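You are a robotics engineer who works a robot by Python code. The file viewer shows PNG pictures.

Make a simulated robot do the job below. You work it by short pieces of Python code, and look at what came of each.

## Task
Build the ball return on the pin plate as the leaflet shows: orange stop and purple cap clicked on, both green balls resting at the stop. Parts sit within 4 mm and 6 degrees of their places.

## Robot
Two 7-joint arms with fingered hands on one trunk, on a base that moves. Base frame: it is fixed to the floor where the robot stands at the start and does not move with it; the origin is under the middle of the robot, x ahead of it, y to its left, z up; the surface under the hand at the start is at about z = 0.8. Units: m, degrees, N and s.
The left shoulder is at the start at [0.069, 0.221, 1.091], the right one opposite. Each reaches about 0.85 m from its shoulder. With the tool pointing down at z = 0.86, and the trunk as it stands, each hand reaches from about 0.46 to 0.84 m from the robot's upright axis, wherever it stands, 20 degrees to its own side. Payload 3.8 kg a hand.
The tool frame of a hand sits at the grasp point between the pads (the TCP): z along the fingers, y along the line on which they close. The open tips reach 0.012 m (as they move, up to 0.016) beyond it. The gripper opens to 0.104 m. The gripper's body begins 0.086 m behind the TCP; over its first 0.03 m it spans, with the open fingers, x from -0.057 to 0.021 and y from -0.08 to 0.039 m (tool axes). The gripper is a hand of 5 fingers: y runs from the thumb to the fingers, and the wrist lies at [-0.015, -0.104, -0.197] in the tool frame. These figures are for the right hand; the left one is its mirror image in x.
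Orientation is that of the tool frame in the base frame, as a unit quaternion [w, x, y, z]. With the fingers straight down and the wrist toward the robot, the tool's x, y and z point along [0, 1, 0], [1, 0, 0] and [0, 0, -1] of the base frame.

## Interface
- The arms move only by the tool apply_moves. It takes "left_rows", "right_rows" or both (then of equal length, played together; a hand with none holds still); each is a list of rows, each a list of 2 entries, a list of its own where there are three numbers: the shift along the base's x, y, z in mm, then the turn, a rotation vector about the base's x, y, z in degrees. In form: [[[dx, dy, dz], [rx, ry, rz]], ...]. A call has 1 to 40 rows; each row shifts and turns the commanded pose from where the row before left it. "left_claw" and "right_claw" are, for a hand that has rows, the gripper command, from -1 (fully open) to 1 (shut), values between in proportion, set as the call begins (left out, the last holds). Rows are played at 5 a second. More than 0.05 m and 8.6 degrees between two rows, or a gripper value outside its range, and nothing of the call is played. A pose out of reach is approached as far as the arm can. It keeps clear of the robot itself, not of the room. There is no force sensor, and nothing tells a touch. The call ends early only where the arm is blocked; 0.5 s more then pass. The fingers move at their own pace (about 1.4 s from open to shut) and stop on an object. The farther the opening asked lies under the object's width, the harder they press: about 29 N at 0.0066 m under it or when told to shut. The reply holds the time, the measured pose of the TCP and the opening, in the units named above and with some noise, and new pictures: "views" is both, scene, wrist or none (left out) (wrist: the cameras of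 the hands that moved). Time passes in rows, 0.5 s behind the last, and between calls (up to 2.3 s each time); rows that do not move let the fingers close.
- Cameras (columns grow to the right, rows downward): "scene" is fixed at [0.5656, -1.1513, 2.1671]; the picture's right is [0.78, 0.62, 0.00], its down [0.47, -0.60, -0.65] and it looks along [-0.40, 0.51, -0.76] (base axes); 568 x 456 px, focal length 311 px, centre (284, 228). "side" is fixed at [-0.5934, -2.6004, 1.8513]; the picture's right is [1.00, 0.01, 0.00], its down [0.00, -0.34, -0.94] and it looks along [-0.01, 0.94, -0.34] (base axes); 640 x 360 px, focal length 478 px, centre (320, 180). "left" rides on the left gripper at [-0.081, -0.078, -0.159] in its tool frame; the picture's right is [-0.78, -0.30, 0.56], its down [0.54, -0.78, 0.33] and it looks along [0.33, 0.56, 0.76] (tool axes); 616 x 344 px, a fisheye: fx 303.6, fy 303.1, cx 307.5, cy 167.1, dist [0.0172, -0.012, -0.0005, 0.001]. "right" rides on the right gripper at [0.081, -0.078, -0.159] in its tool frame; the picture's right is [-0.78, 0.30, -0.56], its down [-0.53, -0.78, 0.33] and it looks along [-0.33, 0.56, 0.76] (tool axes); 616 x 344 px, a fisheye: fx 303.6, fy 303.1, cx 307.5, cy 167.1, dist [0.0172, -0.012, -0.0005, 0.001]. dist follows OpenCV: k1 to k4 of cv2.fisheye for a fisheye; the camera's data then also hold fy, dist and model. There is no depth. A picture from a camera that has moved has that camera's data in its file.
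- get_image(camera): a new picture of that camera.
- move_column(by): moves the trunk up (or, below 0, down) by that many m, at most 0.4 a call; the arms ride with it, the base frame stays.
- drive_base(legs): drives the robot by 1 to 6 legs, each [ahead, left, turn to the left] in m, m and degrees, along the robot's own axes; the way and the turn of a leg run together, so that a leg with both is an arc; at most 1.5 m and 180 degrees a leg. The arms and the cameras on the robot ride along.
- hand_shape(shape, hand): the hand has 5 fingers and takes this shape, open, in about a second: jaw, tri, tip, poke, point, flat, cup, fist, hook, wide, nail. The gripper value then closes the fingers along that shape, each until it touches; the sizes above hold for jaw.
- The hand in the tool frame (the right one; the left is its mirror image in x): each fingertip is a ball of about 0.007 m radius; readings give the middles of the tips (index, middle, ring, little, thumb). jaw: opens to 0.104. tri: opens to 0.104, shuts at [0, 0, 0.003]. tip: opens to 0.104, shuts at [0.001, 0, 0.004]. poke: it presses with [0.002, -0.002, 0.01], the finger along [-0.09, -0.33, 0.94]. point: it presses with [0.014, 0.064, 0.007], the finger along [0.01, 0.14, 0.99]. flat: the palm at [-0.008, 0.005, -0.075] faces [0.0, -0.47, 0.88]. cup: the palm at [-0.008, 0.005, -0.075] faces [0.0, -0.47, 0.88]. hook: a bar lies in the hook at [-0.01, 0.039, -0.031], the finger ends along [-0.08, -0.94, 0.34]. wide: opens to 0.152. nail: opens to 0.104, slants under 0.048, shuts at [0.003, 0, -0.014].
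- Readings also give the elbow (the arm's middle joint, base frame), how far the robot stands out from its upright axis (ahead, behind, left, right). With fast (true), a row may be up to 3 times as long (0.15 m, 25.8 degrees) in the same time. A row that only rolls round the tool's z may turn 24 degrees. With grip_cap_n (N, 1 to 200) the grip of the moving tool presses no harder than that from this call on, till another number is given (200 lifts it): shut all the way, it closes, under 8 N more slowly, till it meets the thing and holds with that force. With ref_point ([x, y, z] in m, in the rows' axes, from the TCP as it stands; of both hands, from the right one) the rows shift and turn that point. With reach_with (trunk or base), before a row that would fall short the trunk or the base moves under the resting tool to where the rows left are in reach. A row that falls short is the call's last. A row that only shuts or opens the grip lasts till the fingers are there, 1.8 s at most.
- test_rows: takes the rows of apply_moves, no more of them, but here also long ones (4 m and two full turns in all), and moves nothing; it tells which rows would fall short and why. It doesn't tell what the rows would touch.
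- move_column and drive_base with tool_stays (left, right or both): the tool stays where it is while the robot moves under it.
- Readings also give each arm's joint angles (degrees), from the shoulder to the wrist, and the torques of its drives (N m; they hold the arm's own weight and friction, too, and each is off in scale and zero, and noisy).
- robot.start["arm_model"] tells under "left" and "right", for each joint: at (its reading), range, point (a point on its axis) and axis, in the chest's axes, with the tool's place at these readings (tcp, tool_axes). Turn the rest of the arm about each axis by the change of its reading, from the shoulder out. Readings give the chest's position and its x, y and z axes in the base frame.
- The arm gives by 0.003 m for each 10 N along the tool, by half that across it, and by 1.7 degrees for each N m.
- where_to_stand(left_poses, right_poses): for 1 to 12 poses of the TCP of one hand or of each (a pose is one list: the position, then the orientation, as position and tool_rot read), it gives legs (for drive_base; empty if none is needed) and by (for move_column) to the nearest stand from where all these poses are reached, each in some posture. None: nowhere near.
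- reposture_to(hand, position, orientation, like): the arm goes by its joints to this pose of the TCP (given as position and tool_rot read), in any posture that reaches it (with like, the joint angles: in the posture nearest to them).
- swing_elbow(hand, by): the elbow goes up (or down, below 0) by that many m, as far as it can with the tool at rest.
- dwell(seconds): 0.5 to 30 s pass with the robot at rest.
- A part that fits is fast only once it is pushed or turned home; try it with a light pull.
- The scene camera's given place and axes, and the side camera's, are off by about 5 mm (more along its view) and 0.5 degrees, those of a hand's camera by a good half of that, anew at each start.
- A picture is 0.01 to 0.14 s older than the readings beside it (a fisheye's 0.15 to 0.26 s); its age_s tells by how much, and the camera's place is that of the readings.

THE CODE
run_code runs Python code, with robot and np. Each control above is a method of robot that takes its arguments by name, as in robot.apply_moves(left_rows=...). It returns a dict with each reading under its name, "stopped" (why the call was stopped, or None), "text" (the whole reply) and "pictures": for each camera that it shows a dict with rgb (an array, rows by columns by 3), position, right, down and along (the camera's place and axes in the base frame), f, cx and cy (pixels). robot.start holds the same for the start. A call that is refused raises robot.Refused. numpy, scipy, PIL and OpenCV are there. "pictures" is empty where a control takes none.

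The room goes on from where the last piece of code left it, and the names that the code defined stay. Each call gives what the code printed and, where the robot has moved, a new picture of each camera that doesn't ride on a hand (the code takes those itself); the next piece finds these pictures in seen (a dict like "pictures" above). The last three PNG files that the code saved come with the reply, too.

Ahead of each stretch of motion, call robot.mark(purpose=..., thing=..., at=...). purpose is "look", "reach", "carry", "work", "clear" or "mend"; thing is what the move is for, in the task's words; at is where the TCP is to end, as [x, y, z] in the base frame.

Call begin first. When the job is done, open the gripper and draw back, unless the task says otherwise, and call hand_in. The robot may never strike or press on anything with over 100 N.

Request:
begin()

```text
The code runs in /workdir/runs/start0.
t: 0.0
left_position: [0.3917, 0.4746, 1.0723]
left_tool_rot: [0.0, 0.707, 0.707, 0.0]
left_grip_width: 0.1037
left_shape: jaw
left_fingertips: [[-0.0068, 0.0582, 0.0036], [0.0114, 0.0598, 0.0047], [0.0277, 0.0602, -0.0007], [0.043, 0.0577, -0.0183], [-0.0001, -0.0599, 0.0017]]
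left_joint angles: [15.1, 68.0, 48.3, 113.8, 77.8, -108.3, 7.2]
left_joint torques: [6.48, 12.41, 5.76, 2.34, -0.01, 0.92, 0.06]
left_elbow: [0.0927, 0.5005, 1.0034]
right_position: [0.4759, 0.0451, 1.1269]
right_tool_rot: [-0.001, 0.708, 0.706, 0.0]
right_grip_width: 0.1038
right_shape: jaw
right_fingertips: [[0.0064, 0.0587, 0.0026], [-0.0112, 0.0593, 0.0042], [-0.0272, 0.0599, -0.0007], [-0.0438, 0.0563, -0.0187], [-0.0001, -0.0593, 0.0028]]
right_joint angles: [115.1, 12.8, -63.9, 96.6, -112.3, 111.4, -105.9]
right_joint torques: [17.25, -0.47, 6.22, -1.95, -0.64, 0.11, -0.31]
right_elbow: [0.3509, -0.2606, 1.1725]
trunk travel left (down, up): [-0.175, 0.281]
robot x, y, heading: [-0.0017, -0.0005, 0.3]
stands out: [0.553, 0.316, 0.562, 0.327]
chest position: [0.03, 0.0006, 1.0992]
chest axes: [[0.9785, 0.0, -0.2062], [0.0, 1.0, -0.0001], [0.2062, 0.0001, 0.9785]]
at 0 s; pictures: scene, side
```

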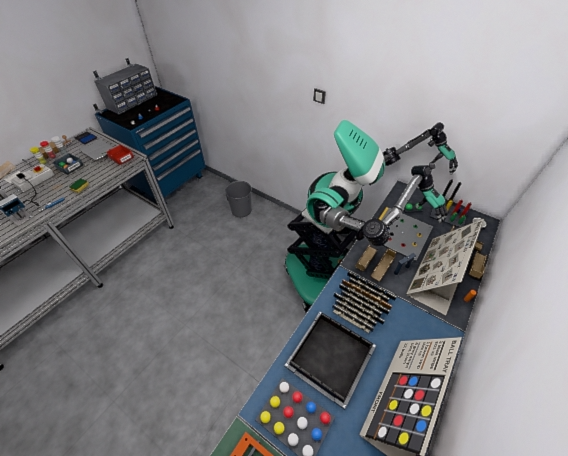

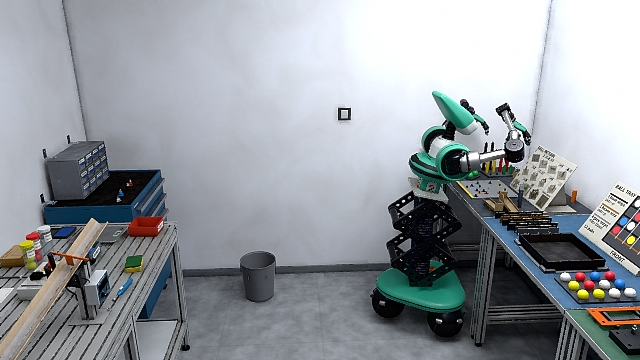

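```python
from PIL import Image
import numpy as np, cv2
print(robot.start.keys())
P={}
for c in ['scene','side','left','right']:
    r=robot.get_image(camera=c)
    p=r['pictures'][c]; P[c]=p
    print(c,{k:v for k,v in p.items() if k!='rgb'})
def save(a,name,s=1,box=None):
    im=Image.fromarray(a)
    if box: im=im.crop(box)
    if s!=1: im=im.resize((int(im.width*s),int(im.height*s)),Image.LANCZOS)
    im.save(name)
save(P['left']['rgb'],'l.png',2)
save(P['right']['rgb'],'r.png',2)
save(P['scene']['rgb'],'s.png',6,(340,160,510,330))
print(robot.start['arm_model'])
```

```text
dict_keys(['stopped', 'text', 't', 'left_position', 'left_tool_rot', 'left_grip_width', 'left_shape', 'left_fingertips', 'left_joint angles', 'left_joint torques', 'left_elbow', 'right_position', 'right_tool_rot', 'right_grip_width', 'right_shape', 'right_fingertips', 'right_joint angles', 'right_joint torques', 'right_elbow', 'trunk travel left (down, up)', 'robot x, y, heading', 'stands out', 'chest position', 'chest axes', 'pictures', 'arm_model'])
scene {'position': array([ 0.5656, -1.1513,  2.1671]), 'right': array([0.7833, 0.6216, 0.    ]), 'down': array([ 0.4735, -0.5966, -0.648 ]), 'along': array([-0.4028,  0.5075, -0.7617]), 'f': 310.8, 'cx': 284.0, 'cy': 228.0, 'age_s': 0.096}
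side {'position': array([-0.5934, -2.6004,  1.8513]), 'right': array([0.9999, 0.0129, 0.    ]), 'down': array([ 0.0044, -0.3418, -0.9397]), 'along': array([-0.0121,  0.9397, -0.3419]), 'f': 478.4, 'cx': 320.0, 'cy': 180.0, 'age_s': 0.088}
left {'position': array([0.3123, 0.3954, 1.2313]), 'right': array([-0.2961, -0.7763, -0.5565]), 'down': array([-0.7773,  0.5345, -0.3319]), 'along': array([ 0.5551,  0.3343, -0.7617]), 'f': 303.6, 'cx': 307.5, 'cy': 167.1, 'fy': 303.1, 'dist': array([ 0.0172, -0.012 , -0.0005,  0.001 ]), 'model': 'fisheye', 'age_s': 0.218}
right {'position': array([0.3979, 0.1249, 1.2863]), 'right': array([ 0.2969, -0.7758,  0.5569]), 'down': array([-0.7765, -0.5356, -0.3321]), 'along': array([ 0.5558, -0.3337, -0.7613]), 'f': 303.6, 'cx': 307.5, 'cy': 167.1, 'fy': 303.1, 'dist': array([ 0.0172, -0.012 , -0.0005,  0.001 ]), 'model': 'fisheye', 'age_s': 0.205}
{'left': {'at': [15.1, 67.99, 48.29, 113.81, 77.75, -108.28, 7.16], 'range': [[-66.0, 170.0], [-23.0, 147.0], [-147.0, 147.0], [2.0, 144.0], [-164.0, 164.0], [-115.0, 115.0], [-172.0, 172.0]], 'point': [[0.0397, 0.1519, 0.0002], [0.0397, 0.2209, 0.0002], [0.0482, 0.3022, -0.0315], [0.0819, 0.5, -0.0805], [0.1302, 0.516, 0.0159], [0.2157, 0.4896, 0.2202], [0.2571, 0.4895, 0.1841]], 'axis': [[0.0, -1.0, -0.0001], [0.9654, 0.0, 0.2608], [-0.0977, -0.9271, 0.3618], [0.8815, -0.2493, -0.4009], [-0.3831, 0.1184, -0.9161], [-0.0826, -0.9922, -0.0937], [-0.7534, 0.0006, 0.6575]], 'slides': [False, False, False, False, False, False, False], 'tcp': [0.3585, 0.4744, 0.0487], 'tool_axes': [[0.0007, 1.0, -0.0002], [0.9785, -0.0006, 0.206], [0.206, -0.0003, -0.9785]]}, 'right': {'at': [115.08, 12.84, -63.86, 96.57, -112.32, 111.44, -105.95], 'range': [[-66.0, 170.0], [-23.0, 147.0], [-147.0, 147.0], [2.0, 144.0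], [-164.0, 164.0], [-115.0, 115.0], [-172.0, 172.0]], 'point': [[0.0397, -0.1522, 0.0002], [0.0397, -0.2213, 0.0002], [0.117, -0.2407, 0.0364], [0.2973, -0.2603, 0.1352], [0.312, -0.1699, 0.1945], [0.2881, 0.0297, 0.2911], [0.3295, 0.0297, 0.2549]], 'axis': [[0.0, -1.0, -0.0001], [0.4241, 0.0001, -0.9056], [0.883, -0.2222, 0.4135], [-0.4694, -0.4297, 0.7714], [-0.1073, 0.8949, 0.4332], [-0.6325, 0.2748, -0.7242], [0.7533, 0.0003, -0.6577]], 'slides': [False, False, False, False, False, False, False], 'tcp': [0.4309, 0.0448, 0.1196], 'tool_axes': [[-0.0002, 1.0, 0.0002], [0.9786, 0.0001, 0.2058], [0.2058, 0.0003, -0.9786]]}}
at 0 s; pictures: l.png, r.png, s.png
```

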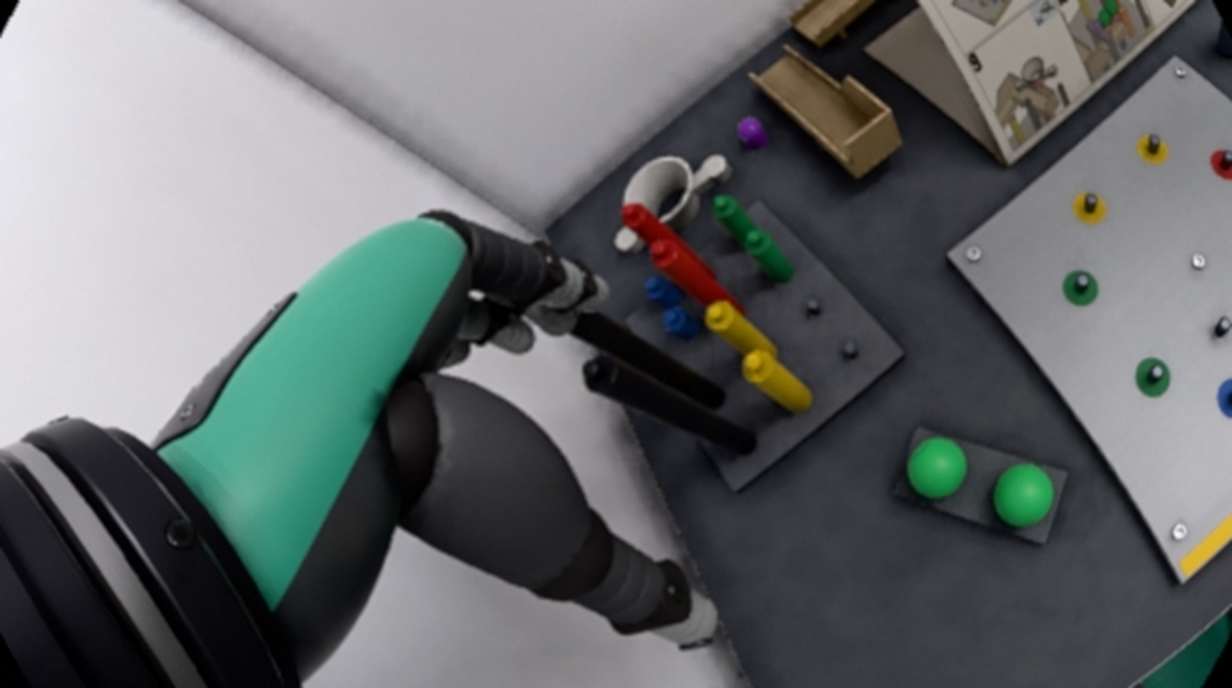

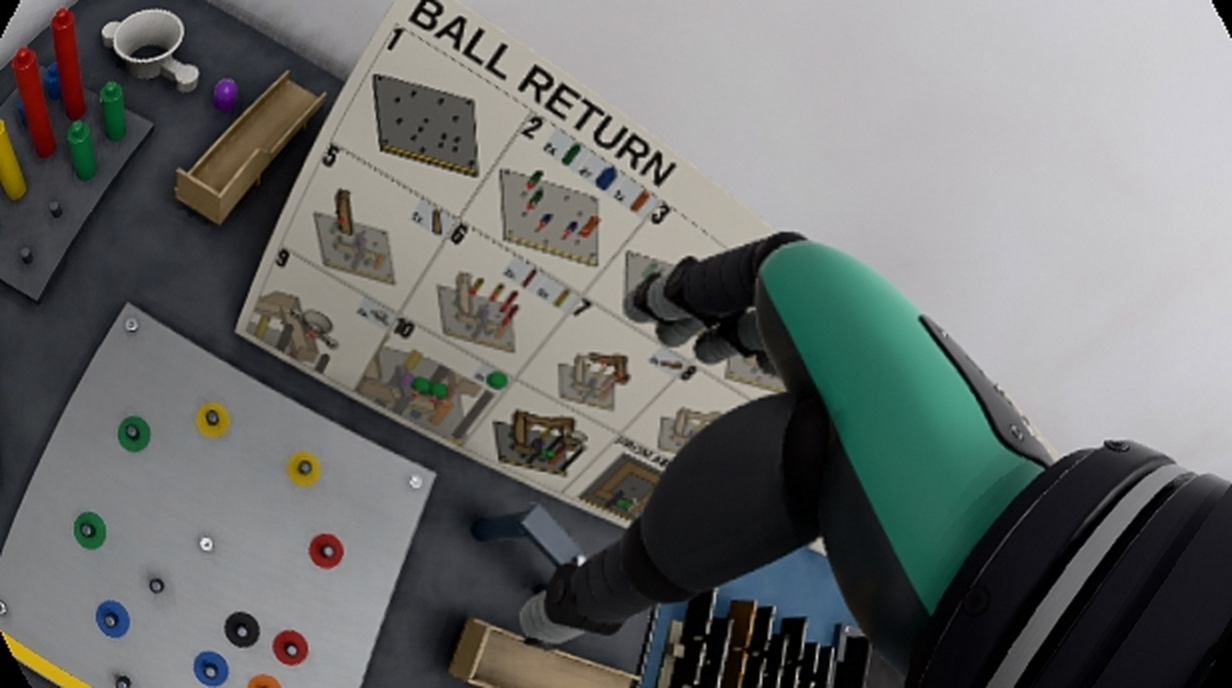

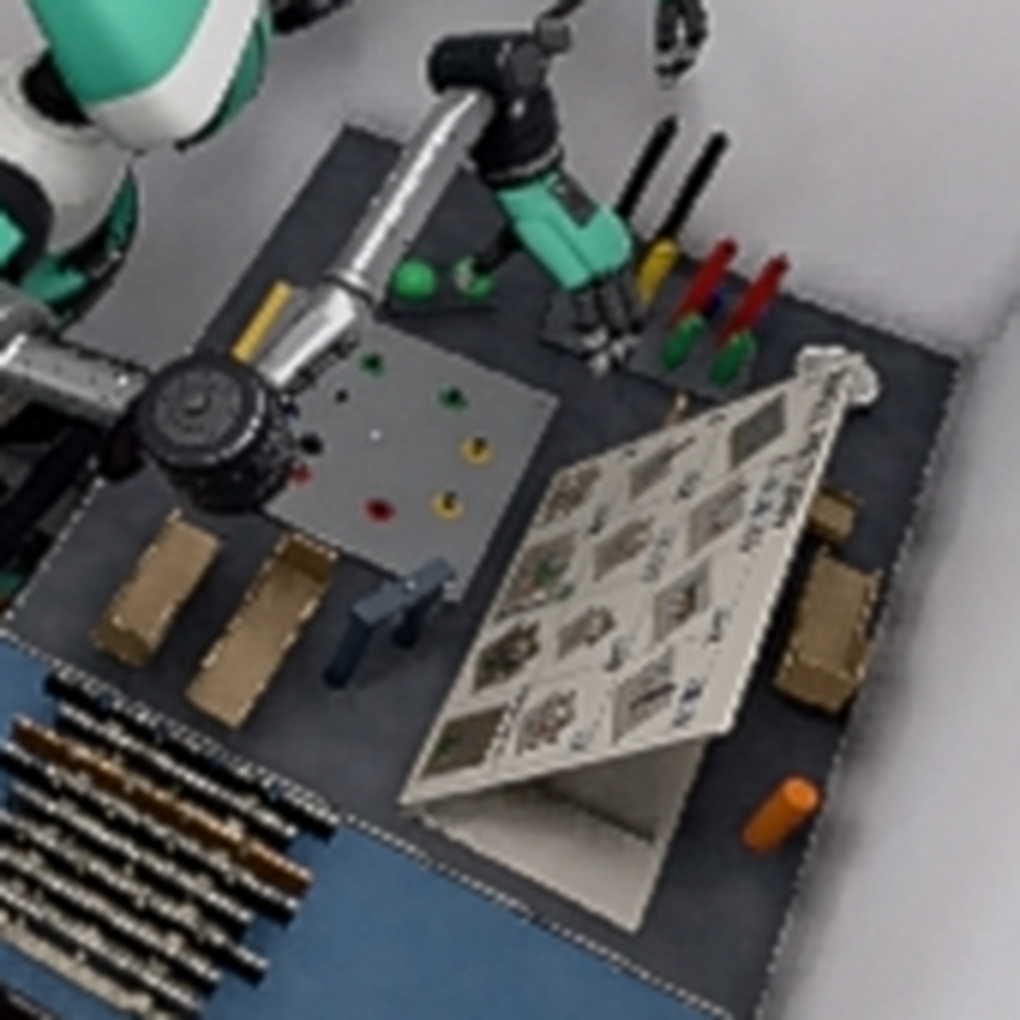

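```python
from scipy.spatial.transform import Rotation as Rot
def proj(p,X):
    X=np.asarray(X,float); d=X-p['position']
    x=d@p['right']; y=d@p['down']; z=d@p['along']
    if p.get('model')=='fisheye':
        r=np.hypot(x,y); th=np.arctan2(r,z); k=p['dist']
        td=th*(1+k[0]*th**2+k[1]*th**4+k[2]*th**6+k[3]*th**8)
        s=td/np.maximum(r,1e-12)
        return np.stack([p['cx']+p['f']*x*s,p['cy']+p['fy']*y*s],-1)
    return np.stack([p['cx']+p['f']*x/z,p['cy']+p['f']*y/z],-1)
def ray(p,u,v):
    if p.get('model')=='fisheye':
        a=(u-p['cx'])/p['f']; b=(v-p['cy'])/p['fy']; td=np.hypot(a,b); k=p['dist']; th=td
        for i in range(20):
            th=td/(1+k[0]*th**2+k[1]*th**4+k[2]*th**6+k[3]*th**8)
        s=np.sin(th)/max(td,1e-12)
        d=p['right']*a*s+p['down']*b*s+p['along']*np.cos(th)
    else:
        d=p['right']*(u-p['cx'])/p['f']+p['down']*(v-p['cy'])/p['f']+p['along']
    return d/np.linalg.norm(d)
def onz(p,u,v,z):
    d=ray(p,u,v); return p['position']+d*(z-p['position'][2])/d[2]
def tri(obs):
    A=np.zeros((3,3)); b=np.zeros(3)
    for p,u,v in obs:
        d=ray(p,u,v); M=np.eye(3)-np.outer(d,d); A+=M; b+=M@p['position']
    X=np.linalg.solve(A,b)
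    return X,[np.round(proj(p,X)-[u,v],1) for p,u,v in obs]
def plane_img(p,O,U,V,w,h,res=0.0005):
    us,vs=np.meshgrid(np.arange(int(w/res))*res,np.arange(int(h/res))*res)
    X=np.asarray(O)+us[...,None]*np.asarray(U)+vs[...,None]*np.asarray(V)
    m=proj(p,X).astype(np.float32)
    return cv2.remap(p['rgb'],m[...,0],m[...,1],cv2.INTER_CUBIC)
def topview(p,x0,x1,y0,y1,z,res=0.001,grid=0.05):
    im=plane_img(p,[x1,y1,z],[0,-1,0],[-1,0,0],y1-y0,x1-x0,res).copy()
    if grid:
        for x in np.arange(np.ceil(x0/grid)*grid,x1,grid):
            r=int(round((x1-x)/res)); cv2.line(im,(0,r),(12,r),(255,255,0),1); cv2.putText(im,'%.2f'%x,(14,r+4),0,0.4,(255,255,0),1)
            for y in np.arange(np.ceil(y0/grid)*grid,y1,grid):
                c=int(round((y1-y)/res)); cv2.drawMarker(im,(c,r),(0,255,255),cv2.MARKER_CROSS,5,1)
        for y in np.arange(np.ceil(y0/grid)*grid,y1,grid):
            c=int(round((y1-y)/res)); cv2.putText(im,'%.2f'%y,(c-14,12),0,0.4,(255,255,0),1)
    return im
P0=P
# common points
pts={'scr_far_left':((1180,72),(131,324)),'yel1':((1153,149),(212,421)),'g1':((1090,207),(133,434))}
print(tri([(P['left'],973/2,254/2),(P['right'],131/2,324/2)]))
print(tri([(P['left'],1180/2,72/2),(P['right'],415/2,481/2)]))
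print(tri([(P['left'],1198/2,261/2),(P['right'],206/2,544/2)]))
print(tri([(P['left'],752/2,132/2),(P['right'],226/2,95/2)]))
print(tri([(P['left'],1008/2,164/2),(P['right'],236/2,331/2)]))
save(topview(P['left'],0.15,0.95,-0.3,0.8,0.8),'l.png')
save(topview(P['right'],0.15,0.95,-0.3,0.8,0.8),'r.png')
save(topview(P['scene'],0.15,1.05,-0.4,0.8,0.8),'s.png')
```

```text
(array([0.49579715, 0.29232723, 0.8109285 ]), [array([0., 0.]), array([-0. , -0.1])])
(array([0.5122363 , 0.03400932, 0.81597775]), [array([-0.2, -0.2]), array([-0.1,  0.3])])
(array([0.38904802, 0.15357945, 0.81382599]), [array([-0.3, -0.2]), array([-0.1,  0.4])])
(array([0.72066155, 0.37380766, 0.80976271]), [array([0.9, 0.6]), array([ 0.2, -1.1])])
(array([0.5433526 , 0.21870834, 0.80437136]), [array([0.3, 0.2]), array([ 0. , -0.4])])
at 0 s; pictures: l.png, r.png, s.png
```

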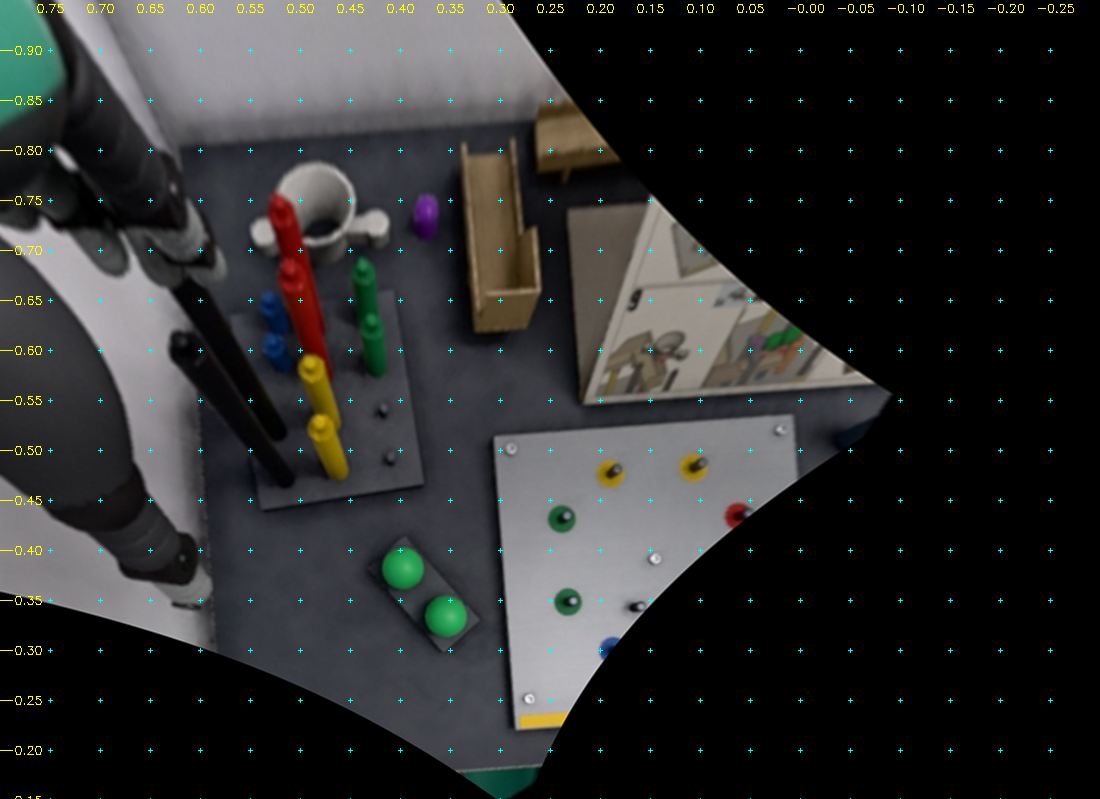

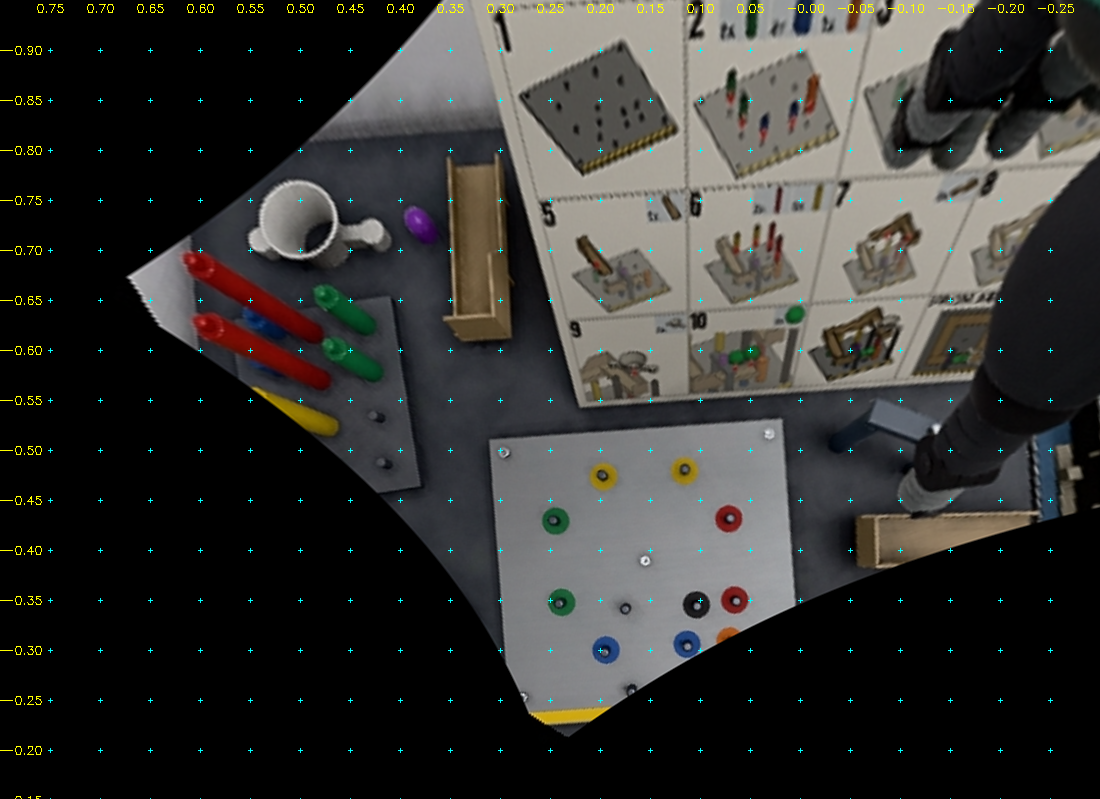

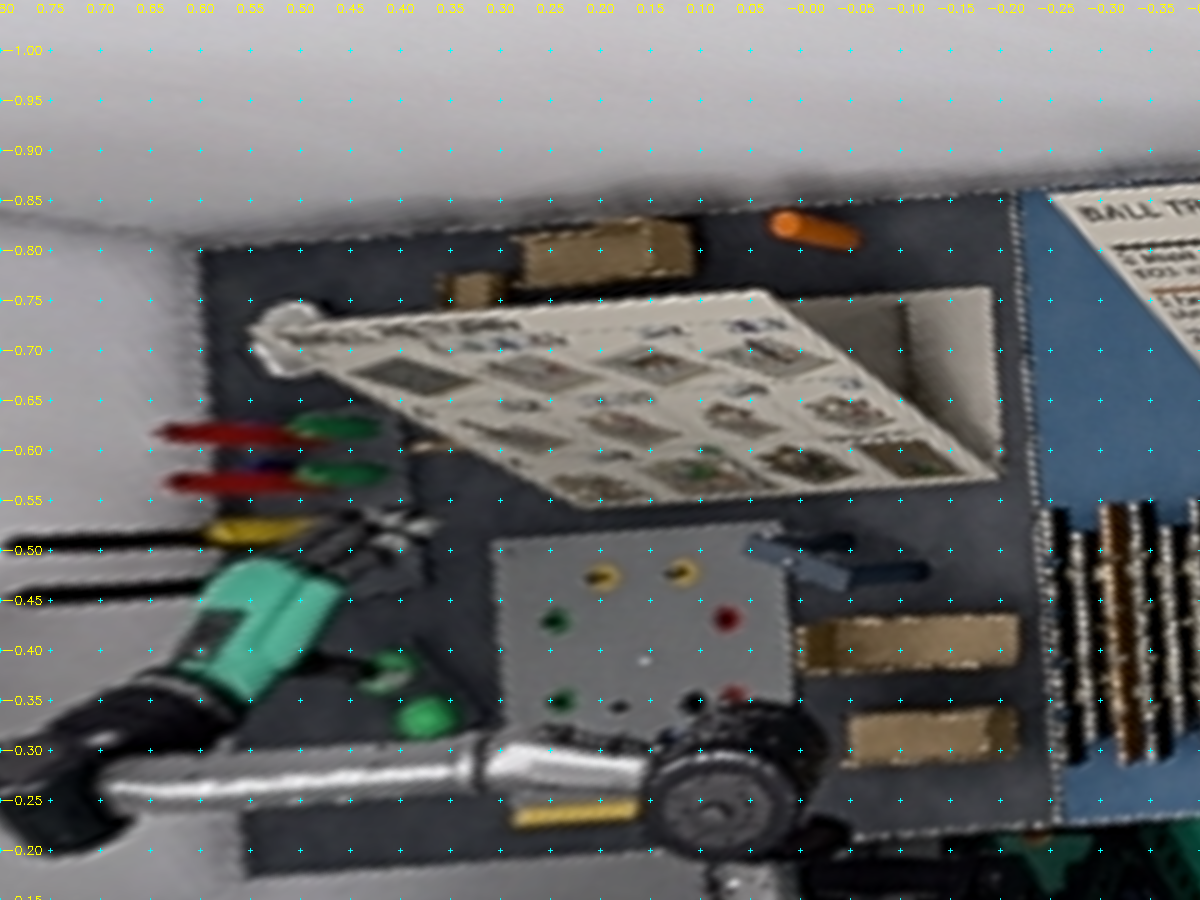

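```python
save(P['side']['rgb'],'s.png',7,(450,130,610,240))
save(P['scene']['rgb'],'s2.png',8,(395,205,505,325))
ims=[robot.get_image(camera='right')['pictures']['right'] for i in range(6)]
def avg(cam,n=6):
    ps=[robot.get_image(camera=cam)['pictures'][cam] for i in range(n)]
    p=dict(ps[-1]); p['rgb']=np.clip(np.mean([q['rgb'].astype(float) for q in ps],0)+0.5,0,255).astype(np.uint8)
    p['position']=np.mean([q['position'] for q in ps],0)
    for k in ['right','down','along']:
        v=np.mean([q[k] for q in ps],0); p[k]=v/np.linalg.norm(v)
    return p
for q in ims: print(q['position'],q['along'])
R0=avg('right'); L0=avg('left'); S0=avg('scene'); D0=avg('side')
save(R0['rgb'],'r.png',4,(100,0,420,280))
```

```text
[0.3979 0.1249 1.2863] [ 0.5558 -0.3337 -0.7613]
[0.3979 0.1249 1.2863] [ 0.5558 -0.3337 -0.7613]
[0.3979 0.1249 1.2863] [ 0.5558 -0.3337 -0.7613]
[0.3979 0.1249 1.2863] [ 0.5558 -0.3337 -0.7613]
[0.3979 0.1249 1.2863] [ 0.5558 -0.3337 -0.7613]
[0.3979 0.1249 1.2863] [ 0.5558 -0.3337 -0.7613]
at 0 s; pictures: s.png, s2.png, r.png
```

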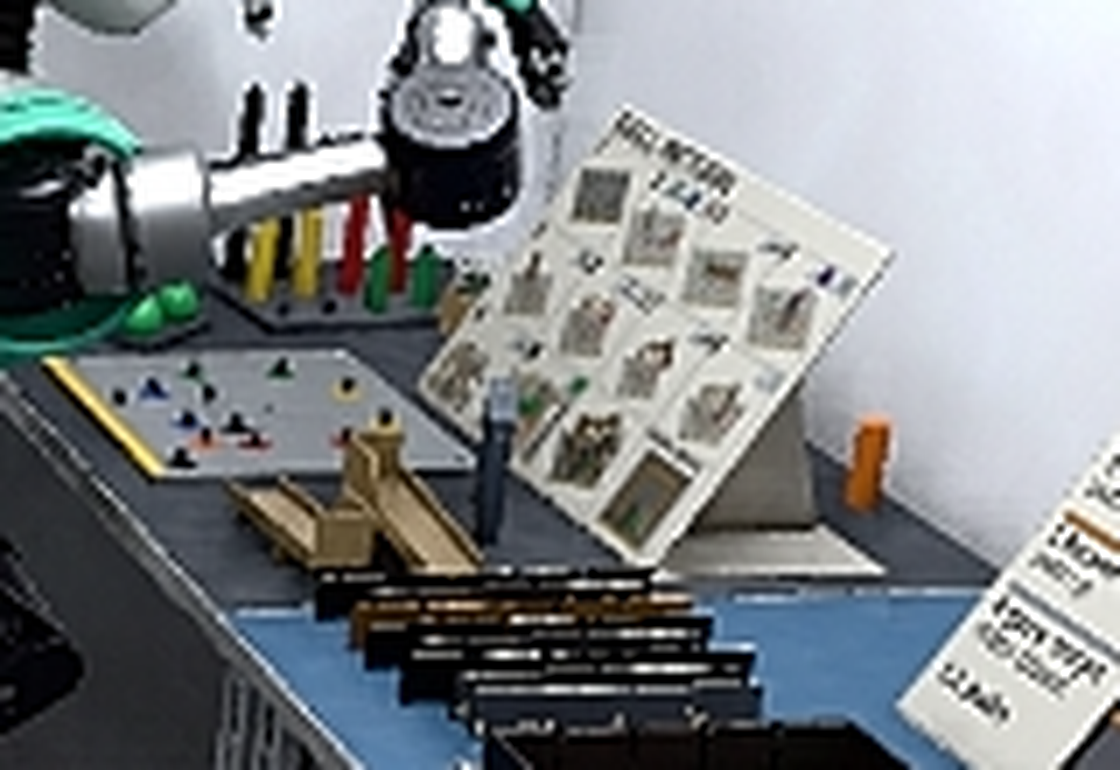

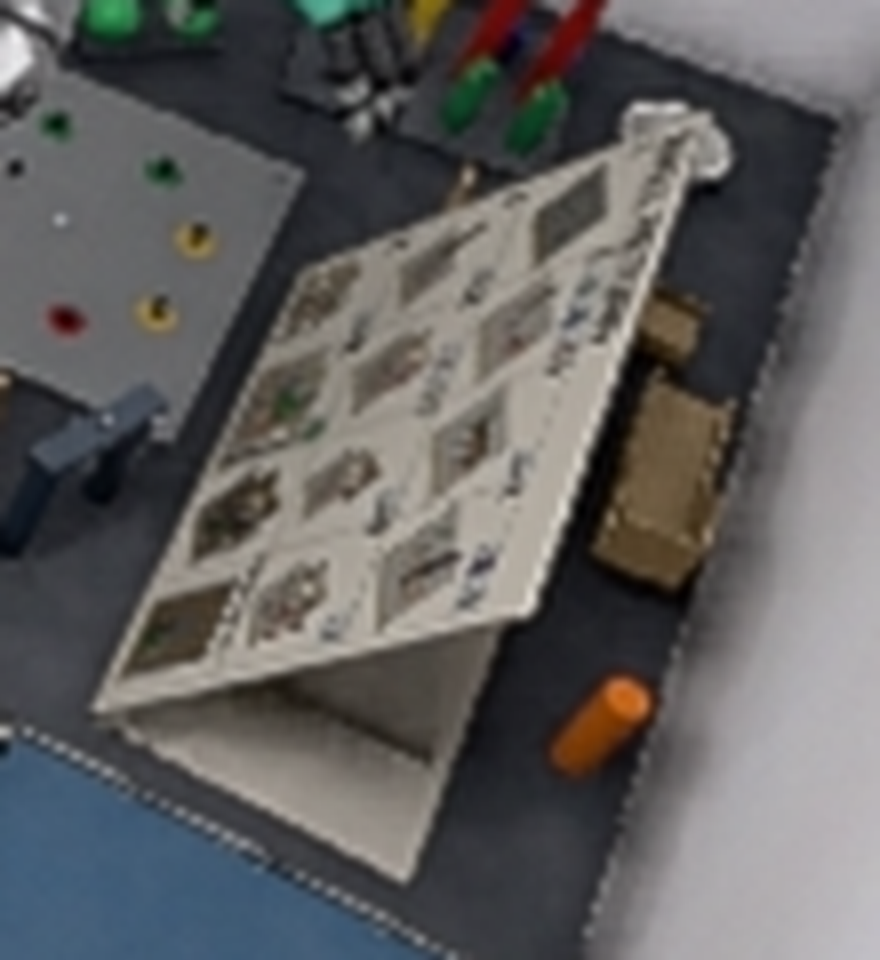

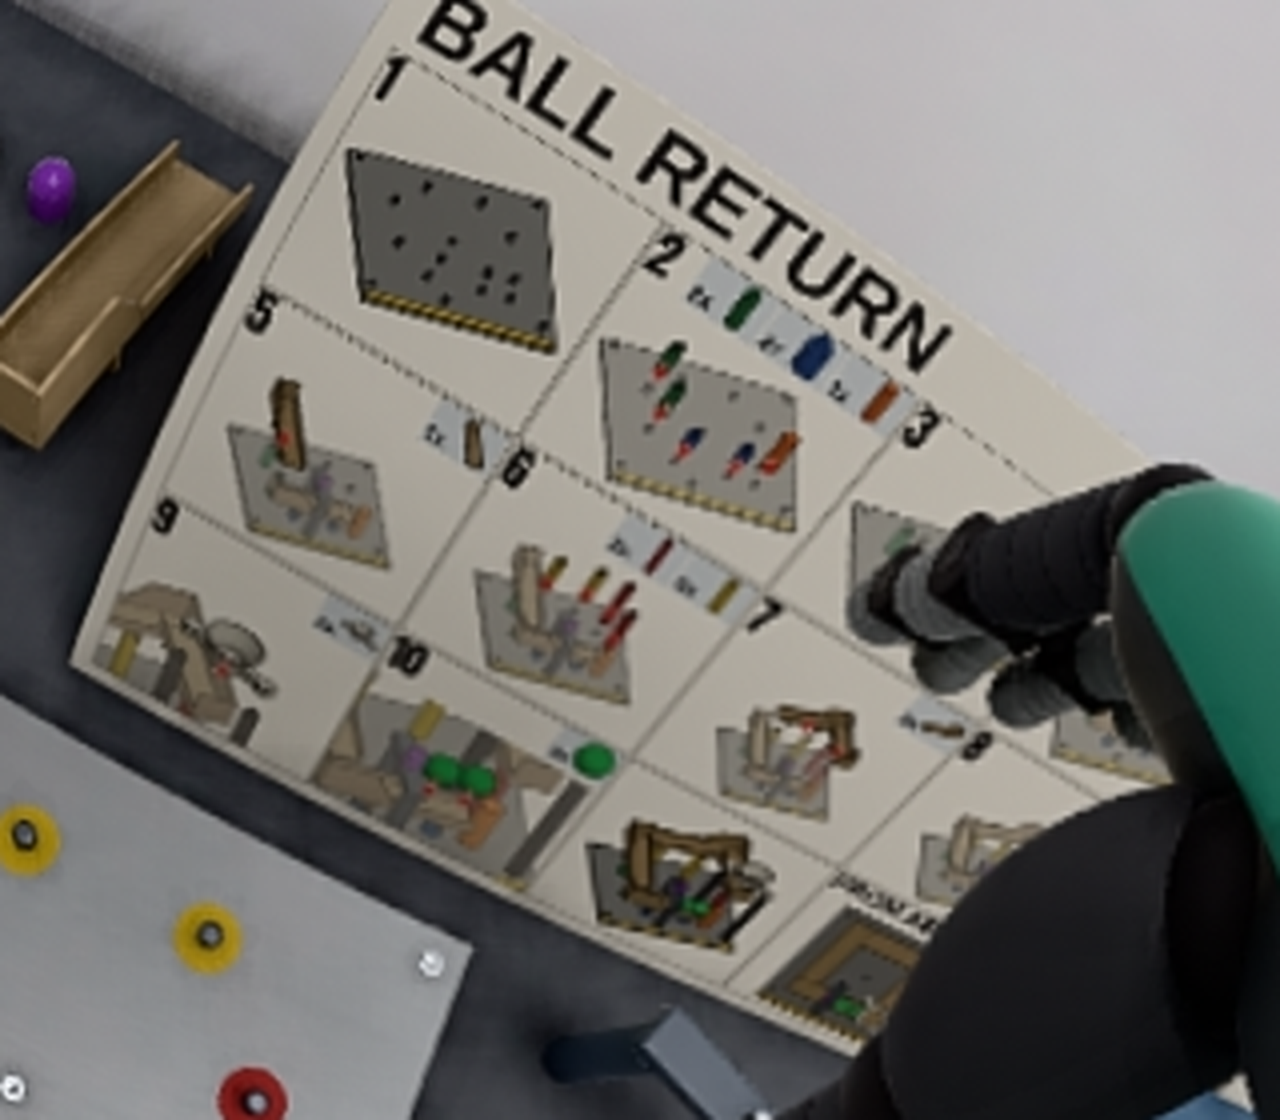

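```python
C={}
for n,(a,b) in {'tl':((538.9,144.7),(483.75,219.4)),'tr':((577.9,165.4),(461.6,281.9)),'br':((542.1,211.7),(406.9,294)),'bl':((509.3,185),(432.5,238.75))}.items():
    C[n]=tri([(D0,*a),(S0,*b)]); print(n,C[n])
print('orange top',tri([(D0,450+875/7,130+420/7),(S0,395+628/8,205+697/8)]))
print('orange bot',tri([(D0,450+862/7,130+505/7),(S0,395+572/8,205+755/8)]))
print('bridge',tri([(D0,450+503/7,130+385/7),(S0,395+108/8,205+419/8)]))
print('black top',tri([(D0,450+254/7,130+85/7),(S0,340+672/6,160+120/6),(L0,597/2,372/2)]))
print('red top',tri([(R0,25/2,55/2),(L0,662/2,250/2)]),tri([(R0,64/2,16/2),(L0,633/2,212/2)]))
print('green top',tri([(R0,78/2,129/2),(L0,755/2,238/2)]),tri([(R0,112/2,90/2),(L0,723/2,203/2)]))
save(L0['rgb'],'l.png',5,(270,0,490,260))
save(R0['rgb'],'r.png',6,(0,0,180,160))
```

```text
tl (array([0.6973034 , 0.21942365, 1.06111847]), [array([-0.3, -0.2]), array([0.2, 0.5])])
tr (array([ 0.72717665, -0.1967919 ,  1.06593855]), [array([-0.4, -0.2]), array([0.2, 0.6])])
br (array([ 0.57897798, -0.20299572,  0.80312825]), [array([-0.4, -0.3]), array([0.2, 0.6])])
bl (array([0.5472741 , 0.20688405, 0.80481167]), [array([-0.5, -0.4]), array([0.2, 0.7])])
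orange top (array([ 0.81765525, -0.04938419,  0.87136456]), [array([-0.6, -0.3]), array([0.3, 0.8])])
orange bot (array([ 0.81879997, -0.04923529,  0.79766199]), [array([-0.9, -0.4]), array([0.5, 1.1])])
bridge (array([ 0.49946474, -0.08604732,  0.91317659]), [array([-0.3, -0.2]), array([0.1, 0.4])])
black top (array([0.47551897, 0.51468831, 0.99185012]), [array([-0.9,  0.2]), array([ 0.8, -0.1]), array([ 1.6, -3.1])])
red top (array([0.57136224, 0.47561774, 0.92281787]), [array([ 0.2, -0.8]), array([0.8, 0.5])]) (array([0.61714559, 0.48248801, 0.92269943]), [array([ 0.1, -0.6]), array([0.6, 0.4])])
green top (array([0.57795228, 0.42270307, 0.86462057]), [array([ 0.2, -0.9]), array([0.8, 0.5])]) (array([0.62375756, 0.42920531, 0.864086  ]), [array([ 0.2, -0.9]), array([0.8, 0.5])])
at 0 s; pictures: l.png, r.png
```

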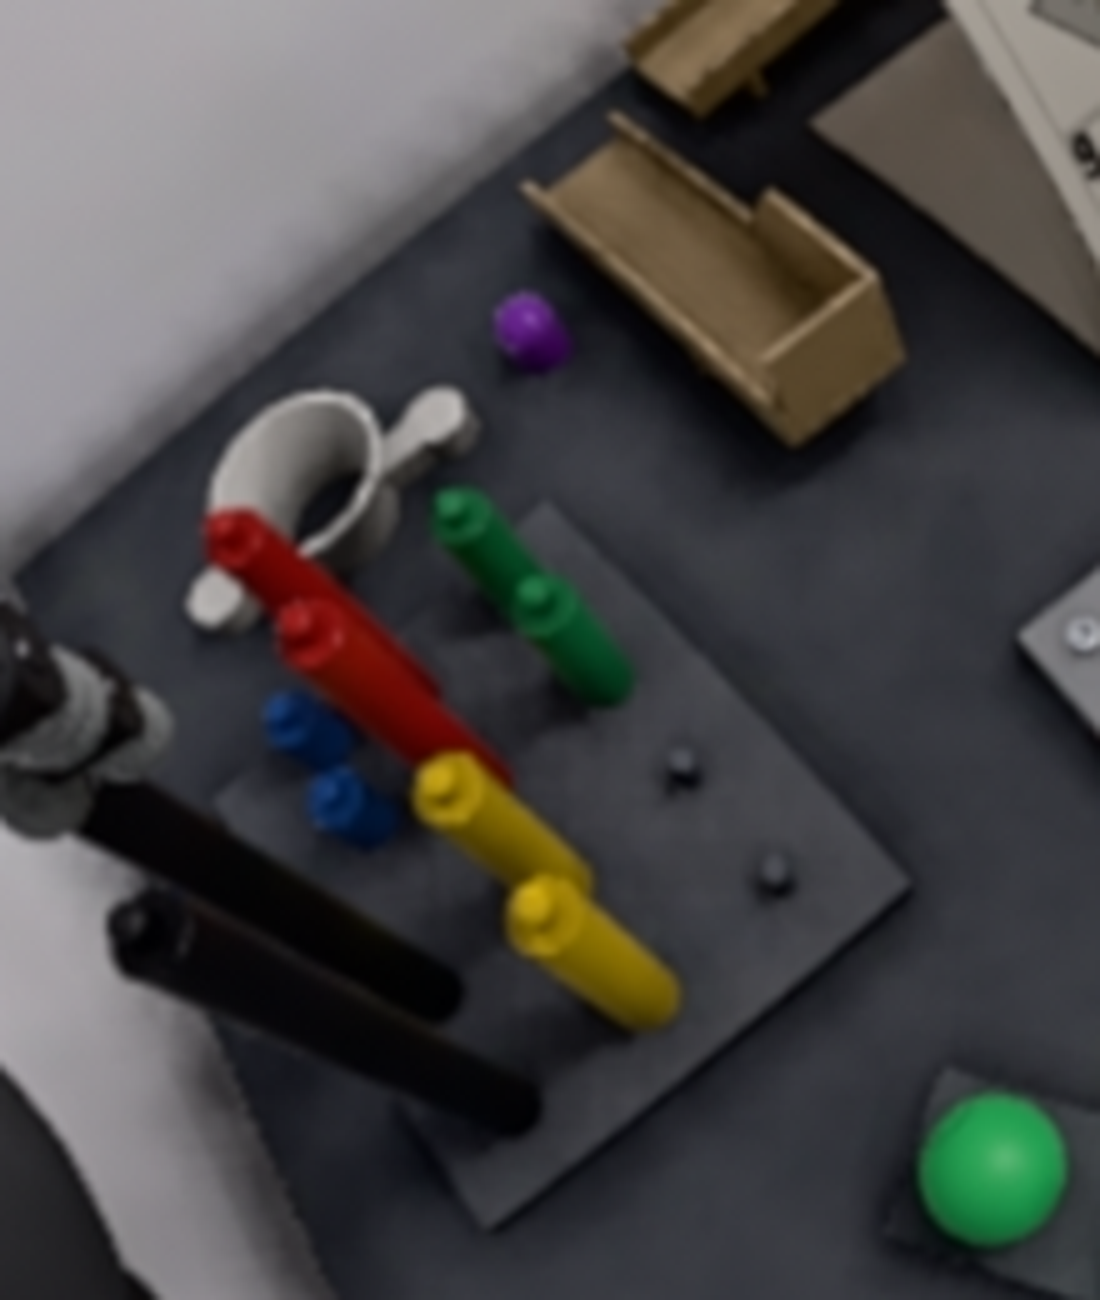

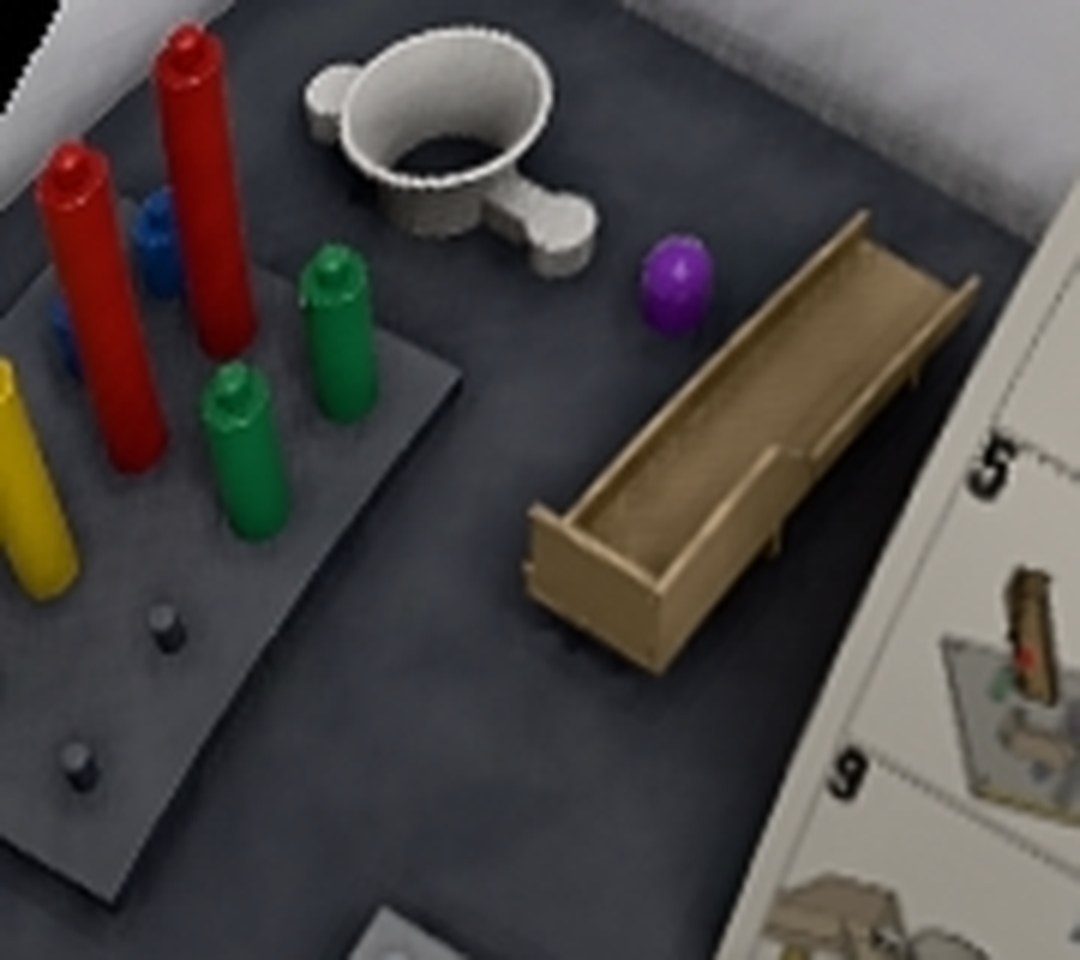

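```python
AM=robot.start['arm_model']
def q2R(q): return Rot.from_quat([q[1],q[2],q[3],q[0]]).as_matrix()
def R2q(R):
    q=Rot.from_matrix(R).as_quat(); return np.array([q[3],q[0],q[1],q[2]])
def rv(v): return Rot.from_rotvec(np.radians(v)).as_matrix()
def unit(v): v=np.asarray(v,float); return v/np.linalg.norm(v)
ST=robot.start
print({k:ST[k] for k in ['chest position','chest axes']})
def fk(hand,q,st=None):
    m=AM[hand]; R=np.eye(3); t=np.zeros(3); pts=[]; axs=[]
    for i in range(7):
        a=np.array(m['axis'][i]); a=a/np.linalg.norm(a); p=np.array(m['point'][i])
        pts.append(R@p+t); axs.append(R@a)
        Ri=Rot.from_rotvec(a*np.radians(q[i]-m['at'][i])).as_matrix()
        t=R@(p-Ri@p)+t; R=R@Ri
    tcp=R@np.array(m['tcp'])+t; TR=R@np.array(m['tool_axes']).T
    if st is not None:
        Cx=np.array(st['chest axes']).T; c=np.array(st['chest position'])
        return Cx@tcp+c, Cx@TR, np.array(pts)@Cx.T+c, np.array(axs)@Cx.T
    return tcp,TR,np.array(pts),np.array(axs)
for h in ['left','right']:
    a=fk(h,ST[h+'_joint angles'],ST); print(np.round(a[0],4),np.round(a[1],3),np.round(a[2],3),sep='\n')
print('wall floor',onz(S0,207,168,0),onz(S0,300,212,0),onz(D0,200,277,0),onz(D0,370,270,0))
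print('bench',[np.round(onz(S0,340+u/6,160+v/6,0.8),3) for u,v in [(347,125),(965,358),(760,1015),(5,632)]])
for h,p in (('left',L0),('right',R0)):
    R=q2R(ST[h+'_tool_rot']); print(h,R.T@(p['position']-np.array(ST[h+'_position'])),[np.round(R.T@p[k],4) for k in ['right','down','along']])
print(ST['text'])
```

```text
{'chest position': [0.03, 0.0006, 1.0992], 'chest axes': [[0.9785, 0.0, -0.2062], [0.0, 1.0, -0.0001], [0.2062, 0.0001, 0.9785]]}
[0.3907 0.4749 1.0729]
[[ 0.001  1.    -0.001]
 [ 1.    -0.001 -0.001]
 [-0.001 -0.001 -1.   ]]
[[0.069 0.153 1.091]
 [0.069 0.222 1.091]
 [0.071 0.303 1.058]
 [0.094 0.501 1.004]
 [0.161 0.517 1.088]
 [0.286 0.49  1.27 ]
 [0.319 0.49  1.226]]
[0.476  0.0459 1.1272]
[[-0.001  1.    -0.   ]
 [ 1.     0.001  0.   ]
 [ 0.    -0.    -1.   ]]
[[ 0.069 -0.152  1.091]
 [ 0.069 -0.221  1.091]
 [ 0.152 -0.24   1.111]
 [ 0.349 -0.259  1.17 ]
 [ 0.375 -0.169  1.225]
 [ 0.372  0.031  1.324]
 [ 0.405  0.031  1.28 ]]
wall floor [-1.77737835  0.4441119   0.        ] [-0.58542926  0.54530559  0.        ] [-1.50447154  0.41464025  0.        ] [-0.26062206  0.52878485  0.        ]
bench [array([0.179, 0.55 , 0.8  ]), array([0.806, 0.607, 0.8  ]), array([ 0.863, -0.197,  0.8  ]), array([ 0.236, -0.256,  0.8  ])]
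left [-0.0792 -0.0794 -0.159 ] [array([-0.7763, -0.2961,  0.5565]), array([ 0.5345, -0.7773,  0.3319]), array([0.3343, 0.5551, 0.7617])]
right [ 0.07980401 -0.07845105 -0.15917648] [array([-0.7741,  0.2983, -0.5584]), array([-0.5382, -0.7745,  0.3324]), array([-0.3332,  0.5579,  0.7601])]
t: 0.0
left_position: [0.3917, 0.4746, 1.0723]
left_tool_rot: [0.0, 0.707, 0.707, 0.0]
left_grip_width: 0.1037
left_shape: jaw
left_fingertips: [[-0.0068, 0.0582, 0.0036], [0.0114, 0.0598, 0.0047], [0.0277, 0.0602, -0.0007], [0.043, 0.0577, -0.0183], [-0.0001, -0.0599, 0.0017]]
left_joint angles: [15.1, 68.0, 48.3, 113.8, 77.8, -108.3, 7.2]
left_joint torques: [6.48, 12.41, 5.76, 2.34, -0.01, 0.92, 0.06]
left_elbow: [0.0927, 0.5005, 1.0034]
right_position: [0.4759, 0.0451, 1.1269]
right_tool_rot: [-0.001, 0.708, 0.706, 0.0]
right_grip_width: 0.1038
right_shape: jaw
right_fingertips: [[0.0064, 0.0587, 0.0026], [-0.0112, 0.0593, 0.0042], [-0.0272, 0.0599, -0.0007], [-0.0438, 0.0563, -0.0187], [-0.0001, -0.0593, 0.0028]]
right_joint angles: [115.1, 12.8, -63.9, 96.6, -112.3, 111.4, -105.9]
right_joint torques: [17.25, -0.47, 6.22, -1.95, -0.64, 0.11, -0.31]
right_elbow: [0.3509, -0.2606, 1.1725]
trunk travel left (down, up): [-0.175, 0.281]
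robot x, y, heading: [-0.0017, -0.0005, 0.3]
stands out: [0.553, 0.316, 0.562, 0.327]
chest position: [0.03, 0.0006, 1.0992]
chest axes: [[0.9785, 0.0, -0.2062], [0.0, 1.0, -0.0001], [0.2062, 0.0001, 0.9785]]
at 0 s; pictures: none, as the robot has not moved
```

```python
from scipy.optimize import least_squares
CAMT={'right':(np.array([0.081,-0.078,-0.159]),np.array([[-0.7758,0.2969,-0.5569],[-0.5345,-0.7773,0.3321],[-0.3337,0.5555,0.7615]])),
      'left':(np.array([-0.081,-0.078,-0.159]),np.array([[-0.7758,-0.2969,0.5569],[0.5345,-0.7773,0.3321],[0.3337,0.5555,0.7615]]))}
def vcam(hand,pos,R):
    t,A=CAMT[hand]; p={k:R0[k] for k in ['f','fy','cx','cy','dist','model']}
    p['position']=pos+R@t; p['right']=R@A[0]; p['down']=R@A[1]; p['along']=R@A[2]; return p
def ik(hand,pos,R,st,q0,w=0.0005):
    rng=np.array(AM[hand]['range'])
    q0=np.clip(q0,rng[:,0]+1,rng[:,1]-1)
    def f(q):
        p,r,_,_=fk(hand,q,st)
        return np.r_[(p-pos)*10,Rot.from_matrix(r@R.T).as_rotvec(),(q-q0)*w*0.1]
    s=least_squares(f,q0,bounds=(rng[:,0],rng[:,1]))
    e=f(s.x); return s.x,np.linalg.norm(e[:3])*100,np.degrees(np.linalg.norm(e[3:6]))
RD=np.array([[0,1,0],[1,0,0],[0,0,-1.]])  # tool down, wrist toward robot
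LO=np.array([0.697,0.222,1.062]); LU=unit([0.03,-0.416,0]); LV=unit([-0.151,-0.011,-0.259]); LN=np.cross(LU,LV); LN*=np.sign(LN[2])
print(LN)
handpts=np.array([[0.006,0.066,0.01],[-0.011,0.066,0.011],[-0.028,0.067,0.007],[-0.05,0.06,-0.012],[0,-0.06,0.009],[0.024,0.074,-0.03],[-0.058,0.074,-0.03],[0.024,0.05,-0.09],[-0.058,0.05,-0.09]])
mask=np.zeros((344,616),np.uint8)
cv2.fillPoly(mask,[np.array([(311,140),(345,127),(395,114),(460,155),(525,228),(560,218),(616,240),(616,344),(465,344),(413,268),(330,295),(300,322),(258,322),(260,298),(318,265),(335,220),(380,196),(330,175),(311,160)])],255)
def preview(pos,R,hand='right'):
    p=vcam(hand,pos,R); im=np.full((344,616,3),200,np.uint8)
    for a in np.linspace(0,0.416,5):
        cv2.polylines(im,[proj(p,LO+a*LU+np.linspace(0.035,0.3,20)[:,None]*LV).astype(np.int32)],False,(0,0,0))
    for b in np.linspace(0.035,0.3,4):
        cv2.polylines(im,[proj(p,LO+b*LV+np.linspace(0,0.416,20)[:,None]*LU).astype(np.int32)],False,(0,0,0))
    for X in [(0.5,-0.086,0.91),(0.41,-0.2,0.81),(0.41,-0.04,0.84),(0.31,-0.2,0.82),(0.31,-0.05,0.81)]:
        cv2.circle(im,tuple(proj(p,X).astype(int).tolist()),4,(255,0,0),-1)
    im[mask>0]//=2
    cl=((pos+handpts@R.T-LO)@LN).min()
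    return im,cl,(p['position']-LO)@LN
cands=[]
for yaw,pitch,roll,a,b,d in [(-15,30,0,0.12,0.16,0.215),(-15,30,0,0.33,0.16,0.215),(-30,35,0,0.10,0.16,0.19),(-30,35,0,0.31,0.16,0.19),(-10,35,20,0.13,0.16,0.21),(-10,35,20,0.33,0.16,0.21)]:
    R=rv([0,0,yaw])@rv([0,-pitch,0])@rv([roll,0,0])@RD
    c=LO+a*LU+b*LV+d*LN; pos=c-R@CAMT['right'][0]
    im,cl,dd=preview(pos,R); q=ik('right',pos,R,ST,np.array(ST['right_joint angles']))
    print(np.round(pos,3),round(cl,3),np.round(q[0]),q[1:]); cands.append(im)
save(np.vstack([np.hstack(cands[i:i+2]) for i in (0,2,4)]),'v.png')
```

```text
[-0.86108276 -0.06209731  0.50465856]
[ 0.561 -0.033  0.934] 0.028 [ 100.   27.  -95.  116. -159.  102.  -80.] (np.float64(0.0003372766704647378), np.float64(0.000816715193501146))
[ 0.576 -0.243  0.934] 0.028 [  90.   68.  -85.  129. -164.   76.  -94.] (np.float64(0.000604854776407717), np.float64(0.0013095322290644785))
[ 0.554 -0.043  0.934] 0.045 [ 107.   17. -104.  109. -152.  115.  -66.] (np.float64(0.0003561261116045365), np.float64(0.0007967198739519521))
[ 0.569 -0.253  0.934] 0.045 [ 111.   58. -110.  127. -164.   94.  -75.] (np.float64(0.0008767605960585145), np.float64(0.0023026985854426073))
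[0.604 0.023 0.93 ] -0.012 [ 120.   23. -120.  112. -164.   71.  -49.] (np.float64(0.001299785305718478), np.float64(0.004247641981245735))
[ 0.619 -0.176  0.93 ] -0.012 [  30.   35.  -16.  120. -164.   54. -135.] (np.float64(0.995229530173207), np.float64(3.2728781227401598))
at 0 s; pictures: v.png
```

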